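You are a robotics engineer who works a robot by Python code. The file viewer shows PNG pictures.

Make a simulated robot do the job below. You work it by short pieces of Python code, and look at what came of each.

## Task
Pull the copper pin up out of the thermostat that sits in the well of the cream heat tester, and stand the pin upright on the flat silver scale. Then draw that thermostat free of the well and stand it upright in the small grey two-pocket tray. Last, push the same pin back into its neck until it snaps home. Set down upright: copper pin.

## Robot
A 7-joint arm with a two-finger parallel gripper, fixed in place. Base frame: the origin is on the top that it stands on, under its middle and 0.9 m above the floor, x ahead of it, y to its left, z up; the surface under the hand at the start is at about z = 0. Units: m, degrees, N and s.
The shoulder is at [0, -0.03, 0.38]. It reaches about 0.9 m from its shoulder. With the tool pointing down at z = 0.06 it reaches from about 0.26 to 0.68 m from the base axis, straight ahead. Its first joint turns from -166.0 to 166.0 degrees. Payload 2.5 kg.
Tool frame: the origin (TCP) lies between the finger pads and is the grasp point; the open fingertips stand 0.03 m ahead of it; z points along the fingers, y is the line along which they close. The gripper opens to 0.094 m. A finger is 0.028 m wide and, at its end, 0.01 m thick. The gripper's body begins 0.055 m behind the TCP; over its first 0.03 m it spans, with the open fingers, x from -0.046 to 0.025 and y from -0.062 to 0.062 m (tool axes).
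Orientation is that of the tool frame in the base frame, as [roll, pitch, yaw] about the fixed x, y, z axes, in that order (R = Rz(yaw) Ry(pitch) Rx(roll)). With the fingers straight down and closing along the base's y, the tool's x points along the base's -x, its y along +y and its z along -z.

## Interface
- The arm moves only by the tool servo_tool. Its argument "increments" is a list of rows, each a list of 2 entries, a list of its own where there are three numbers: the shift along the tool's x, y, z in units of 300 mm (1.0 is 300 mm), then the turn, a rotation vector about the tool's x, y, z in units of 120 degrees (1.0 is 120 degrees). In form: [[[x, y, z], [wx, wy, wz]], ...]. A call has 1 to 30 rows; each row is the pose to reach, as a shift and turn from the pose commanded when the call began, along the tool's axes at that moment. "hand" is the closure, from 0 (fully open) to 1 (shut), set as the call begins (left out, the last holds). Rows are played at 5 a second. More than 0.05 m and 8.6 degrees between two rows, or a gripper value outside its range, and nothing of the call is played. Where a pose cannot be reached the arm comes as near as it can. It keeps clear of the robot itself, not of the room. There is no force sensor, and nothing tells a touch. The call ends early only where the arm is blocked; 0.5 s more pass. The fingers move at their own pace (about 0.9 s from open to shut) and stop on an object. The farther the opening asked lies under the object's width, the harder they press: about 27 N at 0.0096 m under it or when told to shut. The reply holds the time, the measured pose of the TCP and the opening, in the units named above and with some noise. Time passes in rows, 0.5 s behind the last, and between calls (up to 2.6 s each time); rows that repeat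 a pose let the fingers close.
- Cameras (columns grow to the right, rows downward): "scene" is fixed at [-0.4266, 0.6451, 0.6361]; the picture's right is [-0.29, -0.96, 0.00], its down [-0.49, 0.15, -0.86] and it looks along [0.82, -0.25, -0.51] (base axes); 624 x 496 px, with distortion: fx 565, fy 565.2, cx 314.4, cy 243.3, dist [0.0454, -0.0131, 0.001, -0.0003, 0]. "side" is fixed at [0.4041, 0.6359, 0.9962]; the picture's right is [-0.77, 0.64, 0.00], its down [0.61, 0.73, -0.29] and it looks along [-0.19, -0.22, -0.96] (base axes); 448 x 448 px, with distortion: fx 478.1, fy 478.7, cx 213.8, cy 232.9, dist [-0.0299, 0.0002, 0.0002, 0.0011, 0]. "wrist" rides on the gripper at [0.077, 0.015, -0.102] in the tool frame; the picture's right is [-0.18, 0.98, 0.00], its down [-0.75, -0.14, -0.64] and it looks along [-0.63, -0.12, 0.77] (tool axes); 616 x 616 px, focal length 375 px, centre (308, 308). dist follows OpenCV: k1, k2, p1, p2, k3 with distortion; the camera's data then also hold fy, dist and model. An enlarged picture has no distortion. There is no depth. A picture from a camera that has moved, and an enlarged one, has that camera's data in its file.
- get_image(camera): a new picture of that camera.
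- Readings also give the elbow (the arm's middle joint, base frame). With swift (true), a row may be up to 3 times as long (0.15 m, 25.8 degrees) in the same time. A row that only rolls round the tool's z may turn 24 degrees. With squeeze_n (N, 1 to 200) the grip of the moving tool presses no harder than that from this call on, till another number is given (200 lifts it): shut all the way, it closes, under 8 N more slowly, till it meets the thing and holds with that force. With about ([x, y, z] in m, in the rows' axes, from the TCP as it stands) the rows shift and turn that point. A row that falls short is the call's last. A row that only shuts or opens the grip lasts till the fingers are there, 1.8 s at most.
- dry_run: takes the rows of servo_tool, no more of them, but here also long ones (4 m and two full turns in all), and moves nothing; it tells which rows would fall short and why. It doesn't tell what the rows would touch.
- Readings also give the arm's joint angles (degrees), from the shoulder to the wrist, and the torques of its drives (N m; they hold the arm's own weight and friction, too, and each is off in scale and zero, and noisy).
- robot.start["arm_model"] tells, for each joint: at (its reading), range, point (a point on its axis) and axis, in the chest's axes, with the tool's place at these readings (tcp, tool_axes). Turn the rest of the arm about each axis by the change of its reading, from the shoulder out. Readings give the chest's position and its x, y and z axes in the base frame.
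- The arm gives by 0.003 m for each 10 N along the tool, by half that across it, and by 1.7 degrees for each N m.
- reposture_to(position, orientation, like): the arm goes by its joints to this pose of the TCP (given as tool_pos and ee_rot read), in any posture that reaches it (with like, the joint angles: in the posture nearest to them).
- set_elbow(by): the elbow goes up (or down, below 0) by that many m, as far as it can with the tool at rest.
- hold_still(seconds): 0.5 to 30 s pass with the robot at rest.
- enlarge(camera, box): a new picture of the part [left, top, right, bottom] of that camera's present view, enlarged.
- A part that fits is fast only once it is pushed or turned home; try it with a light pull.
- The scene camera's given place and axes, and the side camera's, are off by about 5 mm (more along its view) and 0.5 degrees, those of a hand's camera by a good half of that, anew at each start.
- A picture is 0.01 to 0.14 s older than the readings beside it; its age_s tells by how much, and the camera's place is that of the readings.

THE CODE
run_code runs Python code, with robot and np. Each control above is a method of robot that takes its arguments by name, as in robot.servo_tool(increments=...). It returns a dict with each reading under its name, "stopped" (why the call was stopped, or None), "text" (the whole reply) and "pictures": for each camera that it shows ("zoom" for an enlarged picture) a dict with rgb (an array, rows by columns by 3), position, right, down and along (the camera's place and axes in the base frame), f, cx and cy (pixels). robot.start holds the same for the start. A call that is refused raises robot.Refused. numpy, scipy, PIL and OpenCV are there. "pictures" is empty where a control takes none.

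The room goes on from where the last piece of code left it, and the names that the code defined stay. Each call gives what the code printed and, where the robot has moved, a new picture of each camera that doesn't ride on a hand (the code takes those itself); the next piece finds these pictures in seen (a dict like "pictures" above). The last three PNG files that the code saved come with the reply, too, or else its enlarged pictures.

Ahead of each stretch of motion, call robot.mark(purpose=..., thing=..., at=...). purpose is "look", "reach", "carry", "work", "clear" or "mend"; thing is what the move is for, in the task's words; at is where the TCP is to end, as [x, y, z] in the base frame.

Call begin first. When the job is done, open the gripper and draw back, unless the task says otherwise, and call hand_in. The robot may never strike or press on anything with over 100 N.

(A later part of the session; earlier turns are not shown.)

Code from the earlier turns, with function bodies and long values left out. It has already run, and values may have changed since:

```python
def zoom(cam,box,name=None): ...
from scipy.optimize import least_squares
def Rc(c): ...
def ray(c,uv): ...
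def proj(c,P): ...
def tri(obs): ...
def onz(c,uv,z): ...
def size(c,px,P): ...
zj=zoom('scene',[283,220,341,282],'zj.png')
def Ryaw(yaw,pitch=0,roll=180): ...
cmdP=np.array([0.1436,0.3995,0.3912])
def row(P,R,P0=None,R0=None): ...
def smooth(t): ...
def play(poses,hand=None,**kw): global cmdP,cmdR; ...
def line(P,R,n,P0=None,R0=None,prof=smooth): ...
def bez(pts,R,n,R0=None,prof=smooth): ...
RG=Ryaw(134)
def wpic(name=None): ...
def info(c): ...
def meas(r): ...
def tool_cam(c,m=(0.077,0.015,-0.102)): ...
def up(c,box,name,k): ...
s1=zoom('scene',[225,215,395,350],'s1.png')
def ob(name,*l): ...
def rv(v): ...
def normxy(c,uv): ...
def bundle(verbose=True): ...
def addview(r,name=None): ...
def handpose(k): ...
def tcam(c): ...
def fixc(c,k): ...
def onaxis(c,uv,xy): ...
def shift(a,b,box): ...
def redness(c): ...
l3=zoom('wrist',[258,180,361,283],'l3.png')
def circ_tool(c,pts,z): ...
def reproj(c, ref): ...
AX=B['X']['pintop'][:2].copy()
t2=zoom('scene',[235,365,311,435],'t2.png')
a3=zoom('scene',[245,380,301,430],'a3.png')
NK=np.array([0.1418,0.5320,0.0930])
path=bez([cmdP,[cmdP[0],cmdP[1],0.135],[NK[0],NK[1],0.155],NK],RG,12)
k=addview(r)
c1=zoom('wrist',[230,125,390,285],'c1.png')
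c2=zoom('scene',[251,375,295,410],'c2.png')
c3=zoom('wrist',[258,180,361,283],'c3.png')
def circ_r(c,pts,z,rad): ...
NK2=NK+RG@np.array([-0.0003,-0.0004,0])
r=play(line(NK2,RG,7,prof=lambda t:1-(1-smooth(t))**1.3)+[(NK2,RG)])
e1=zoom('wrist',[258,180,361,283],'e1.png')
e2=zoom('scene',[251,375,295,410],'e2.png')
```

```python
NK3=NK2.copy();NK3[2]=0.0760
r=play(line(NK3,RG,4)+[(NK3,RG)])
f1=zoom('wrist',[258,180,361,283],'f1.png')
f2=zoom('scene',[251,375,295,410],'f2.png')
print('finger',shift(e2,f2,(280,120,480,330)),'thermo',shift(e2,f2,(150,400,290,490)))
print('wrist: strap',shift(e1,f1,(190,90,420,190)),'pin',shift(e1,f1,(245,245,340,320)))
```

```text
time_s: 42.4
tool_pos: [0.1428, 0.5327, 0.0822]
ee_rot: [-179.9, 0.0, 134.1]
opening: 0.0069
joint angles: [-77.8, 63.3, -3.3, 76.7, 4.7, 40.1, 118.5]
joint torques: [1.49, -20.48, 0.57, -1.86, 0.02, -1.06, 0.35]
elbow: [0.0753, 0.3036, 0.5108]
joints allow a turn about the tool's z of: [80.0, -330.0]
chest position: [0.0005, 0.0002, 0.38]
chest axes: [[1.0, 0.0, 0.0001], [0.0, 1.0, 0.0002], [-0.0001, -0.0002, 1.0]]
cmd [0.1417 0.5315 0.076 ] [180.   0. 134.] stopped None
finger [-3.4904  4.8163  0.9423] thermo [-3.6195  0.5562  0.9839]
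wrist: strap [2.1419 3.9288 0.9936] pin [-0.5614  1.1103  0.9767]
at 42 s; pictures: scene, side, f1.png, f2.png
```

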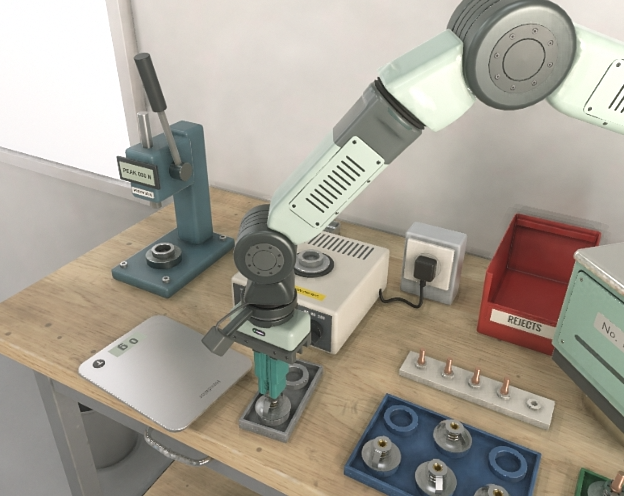

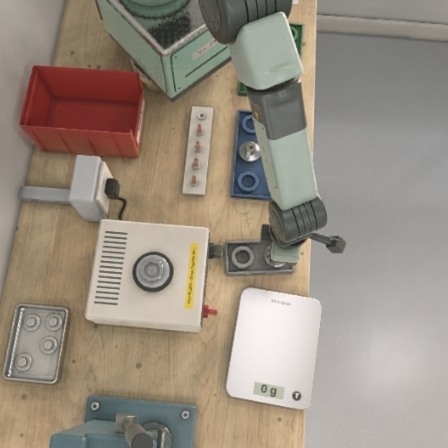

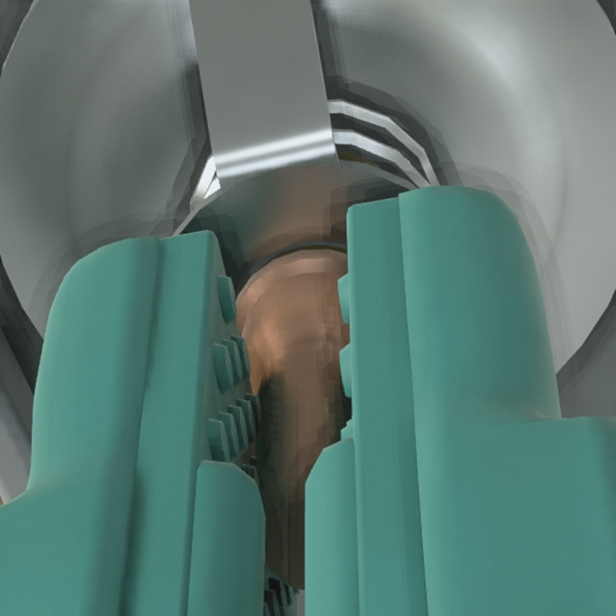

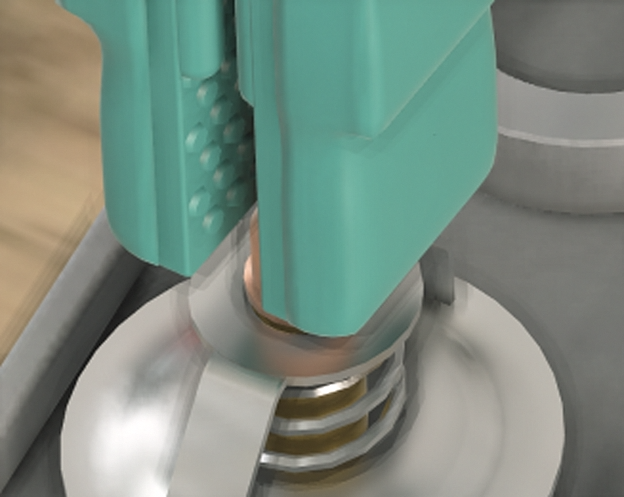

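```python
NK4=NK2.copy();NK4[2]=0.0868
r=play(line(NK4,RG,5)+[(NK4,RG)])
f3=zoom('wrist',[258,180,361,283],'f3.png')
f4=zoom('scene',[251,375,295,410],'f4.png')
f5=zoom('scene',[245,380,301,430],'f5.png')
print('finger',shift(f2,f4,(280,120,480,330)),'thermo',shift(f2,f4,(150,400,290,490)))
print('wrist: strap',shift(f1,f3,(190,90,420,190)),'pin',shift(f1,f3,(245,245,340,320)))
```

```text
time_s: 43.7
tool_pos: [0.1415, 0.5304, 0.0861]
ee_rot: [-180.0, -0.1, 134.1]
opening: 0.0069
joint angles: [-77.8, 62.6, -3.4, 77.5, 4.7, 40.0, 118.5]
joint torques: [1.1, -30.04, 0.37, -3.36, -0.01, -0.18, 0.45]
elbow: [0.0731, 0.3068, 0.5132]
joints allow a turn about the tool's z of: [80.0, -330.0]
chest position: [0.0005, 0.0003, 0.38]
chest axes: [[1.0, 0.0, 0.0], [0.0, 1.0, 0.0], [0.0, 0.0, 1.0]]
cmd [0.1417 0.5315 0.0868] [180.   0. 134.] stopped None
finger [ 10.9469 -29.4587   0.9739] thermo [ 10.3999 -29.7598   0.9899]
wrist: strap [ 1.4112 -0.4139  0.9886] pin [0.3899 0.1848 0.9912]
at 44 s; pictures: scene, side, f3.png, f4.png, f5.png
```

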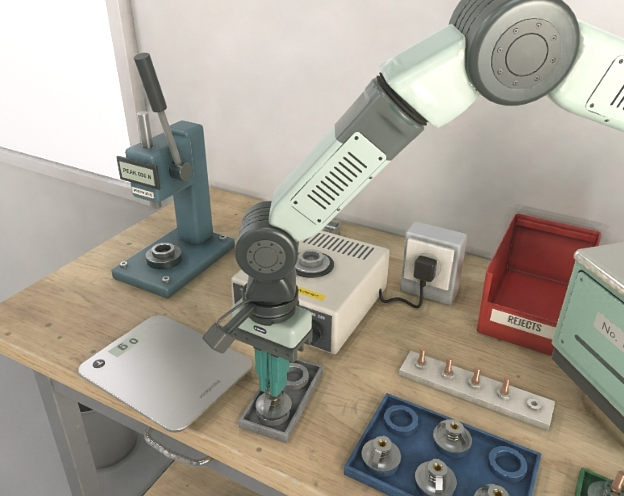

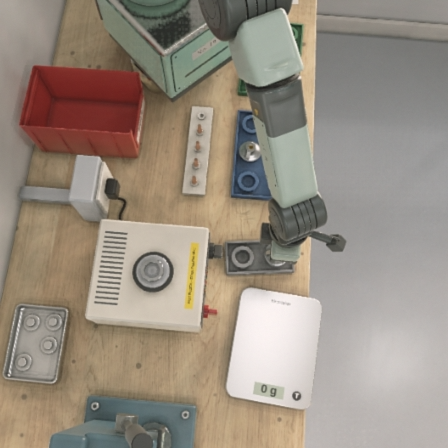

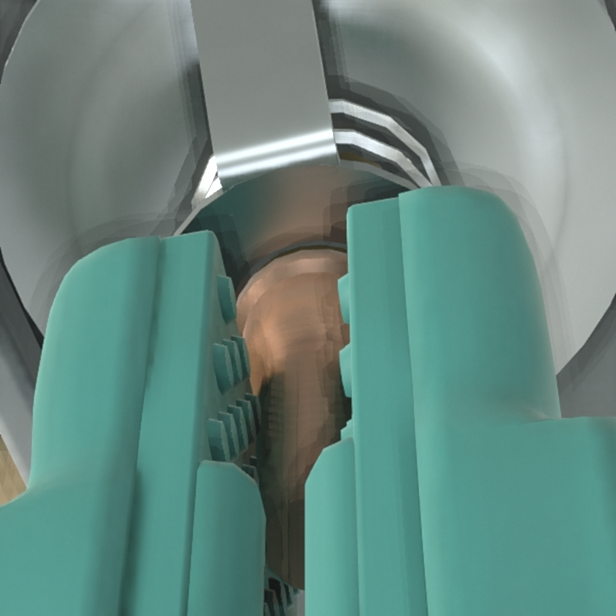

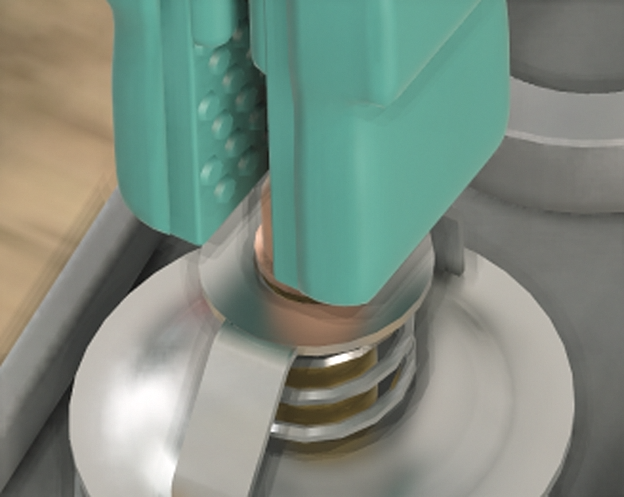

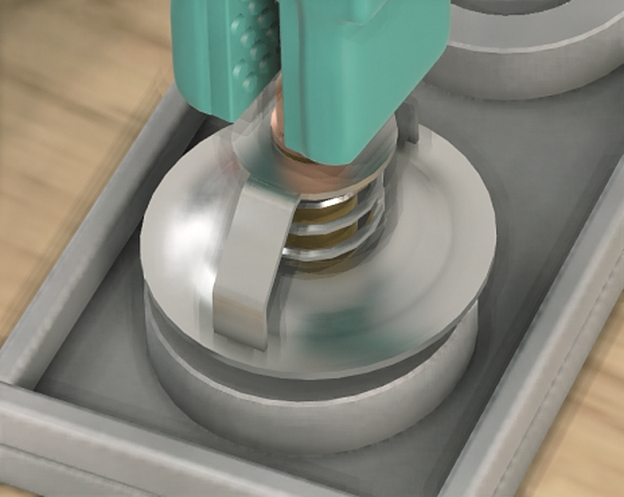

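```python
NK5=NK2.copy();NK5[2]=0.0808
robot.mark(purpose='carry',thing='thermostat with its copper pin',at=list(NK5))
r=play(line(NK5,RG,4)+[(NK5,RG)])
f6=zoom('scene',[251,375,295,410])
f7=zoom('scene',[245,380,301,430],'f7.png')
print('thermo vs pressed',shift(f2,f6,(150,400,290,490)),'vs first seat',shift(a3,f7,(190,280,300,400)))
```

```text
time_s: 44.8
tool_pos: [0.1412, 0.5303, 0.0815]
ee_rot: [-180.0, -0.1, 134.1]
opening: 0.0069
joint angles: [-77.8, 63.1, -3.4, 77.3, 4.8, 39.7, 118.5]
joint torques: [0.76, -27.83, 0.29, -2.16, -0.01, -0.55, 0.37]
elbow: [0.0747, 0.3083, 0.5104]
joints allow a turn about the tool's z of: [80.0, -330.0]
chest position: [0.0005, 0.0003, 0.38]
chest axes: [[1.0, 0.0, 0.0], [0.0, 1.0, 0.0001], [0.0, -0.0001, 1.0]]
cmd [0.1417 0.5315 0.0808] [180.   0. 134.] stopped None
thermo vs pressed [ 9.7921 -0.3492  0.9945] vs first seat [3.4698 0.358  0.8964]
at 45 s; pictures: scene, side, f7.png
```

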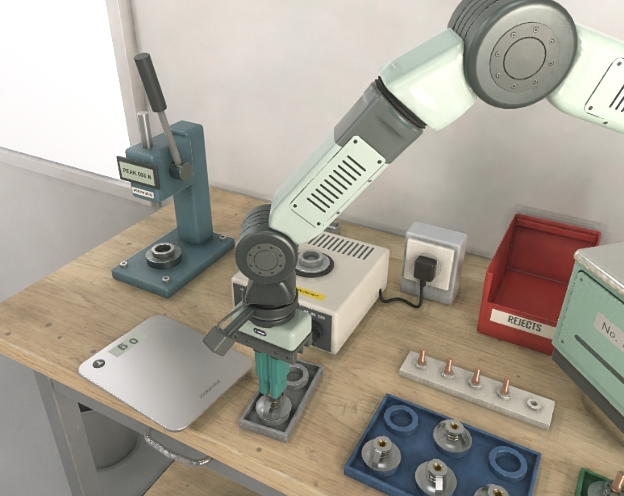

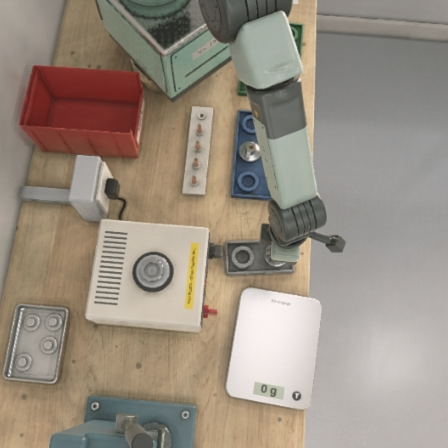

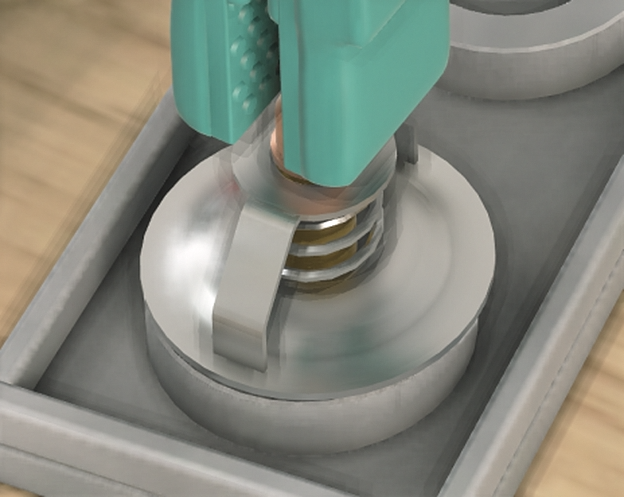

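```python
END=np.array([0.1417,0.5315,0.25])
robot.mark(purpose='clear',thing='thermostat with its copper pin',at=list(END))
r=play([(NK5,RG)]*3+line(END,RG,8),hand=0.0)
fa=zoom('scene',[236,365,312,435],'fa.png')
fb=zoom('scene',[225,215,395,350],'fb.png')
wf=wpic('wf.png')
fz=zoom('scene',[245,372,301,422])
print('tester',shift(s1,fb,(100,200,380,330)),'tray',shift(t2,fa,(60,370,200,480)))
```

```text
time_s: 48.3
tool_pos: [0.1425, 0.5314, 0.2498]
ee_rot: [-180.0, -0.1, 134.1]
opening: 0.0938
joint angles: [-78.0, 46.2, -3.6, 78.0, 3.2, 55.8, 119.5]
joint torques: [1.49, -27.98, -0.09, -4.1, -0.03, -0.3, 0.35]
elbow: [0.0642, 0.2545, 0.6038]
joints allow a turn about the tool's z of: [80.0, -330.0]
chest position: [0.0005, 0.0003, 0.38]
chest axes: [[1.0, 0.0, 0.0], [0.0, 1.0, 0.0], [0.0, 0.0, 1.0]]
cmd [0.1417 0.5315 0.25  ] [180.   0. 134.] stopped None
tester [-0.0077  0.0195  0.8167] tray [-7.86   -0.1097  0.9846]
at 48 s; pictures: scene, side, fa.png, fb.png, wf.png
```

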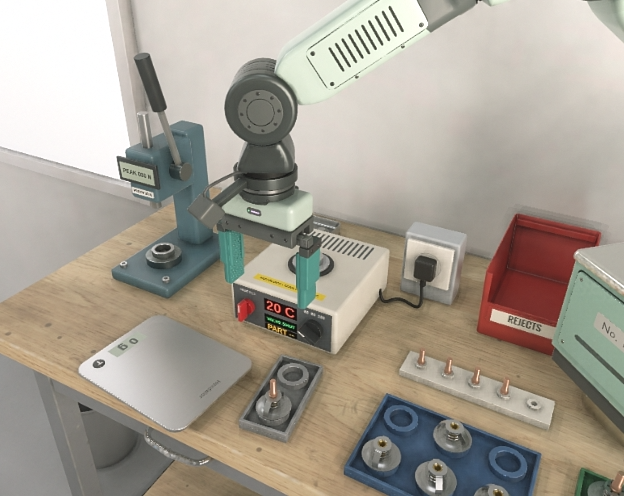

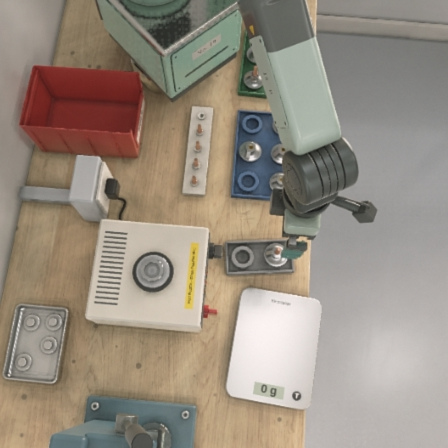

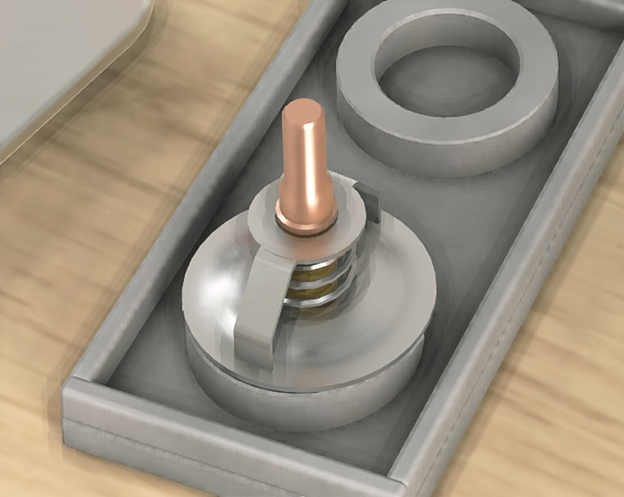

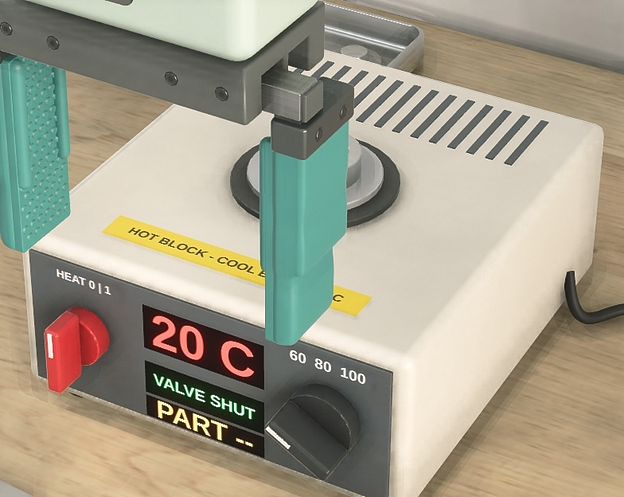

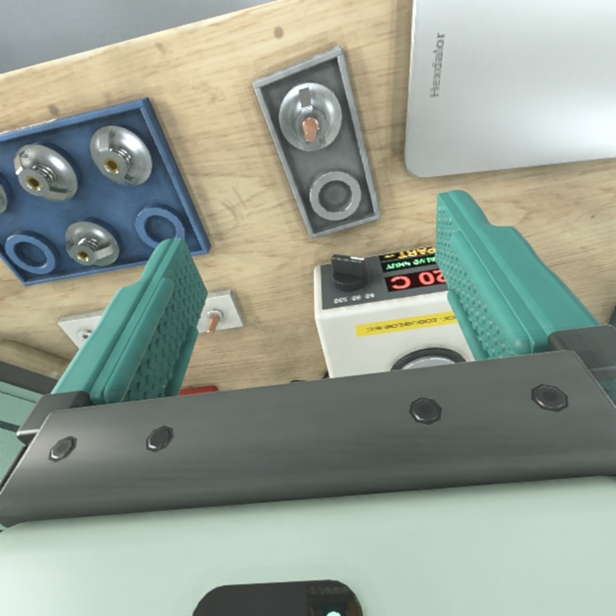

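```python
c=fixc(fa,'S')
cen,rad,err=circ_tool(c,[(182,298),(437,290),(308,389),(215,360),(402,358),(215,230),(400,228)],0.0200);print(cen,rad,err)
print('now: top',onaxis(c,(302.5,111),cen),'neck',onaxis(c,(306.5,214),cen))
print('start: top',onaxis(fixc(zj,'S'),(305,79),AX),'neck',onaxis(fixc(zj,'S'),(303.5,197),AX))
print('tray shift px',shift(t2,reproj(fa,t2),(70,370,200,480)))
```

```text
[0.142  0.5316] 0.02495533911341365 0.000741907966971371
now: top (np.float64(0.06831778519879173), np.float64(-2.5687939694089184e-05)) neck (np.float64(0.041099891119923515), np.float64(-8.0070525875533e-05))
start: top (np.float64(0.1648814979474057), np.float64(-0.00018243444063653367)) neck (np.float64(0.13639053991073635), np.float64(-9.391937700916207e-05))
tray shift px [-0.1926  0.0866  0.9839]
at 48 s; pictures: none, as the robot has not moved
```

Request:
hand_in()

```text
Handed in.
```

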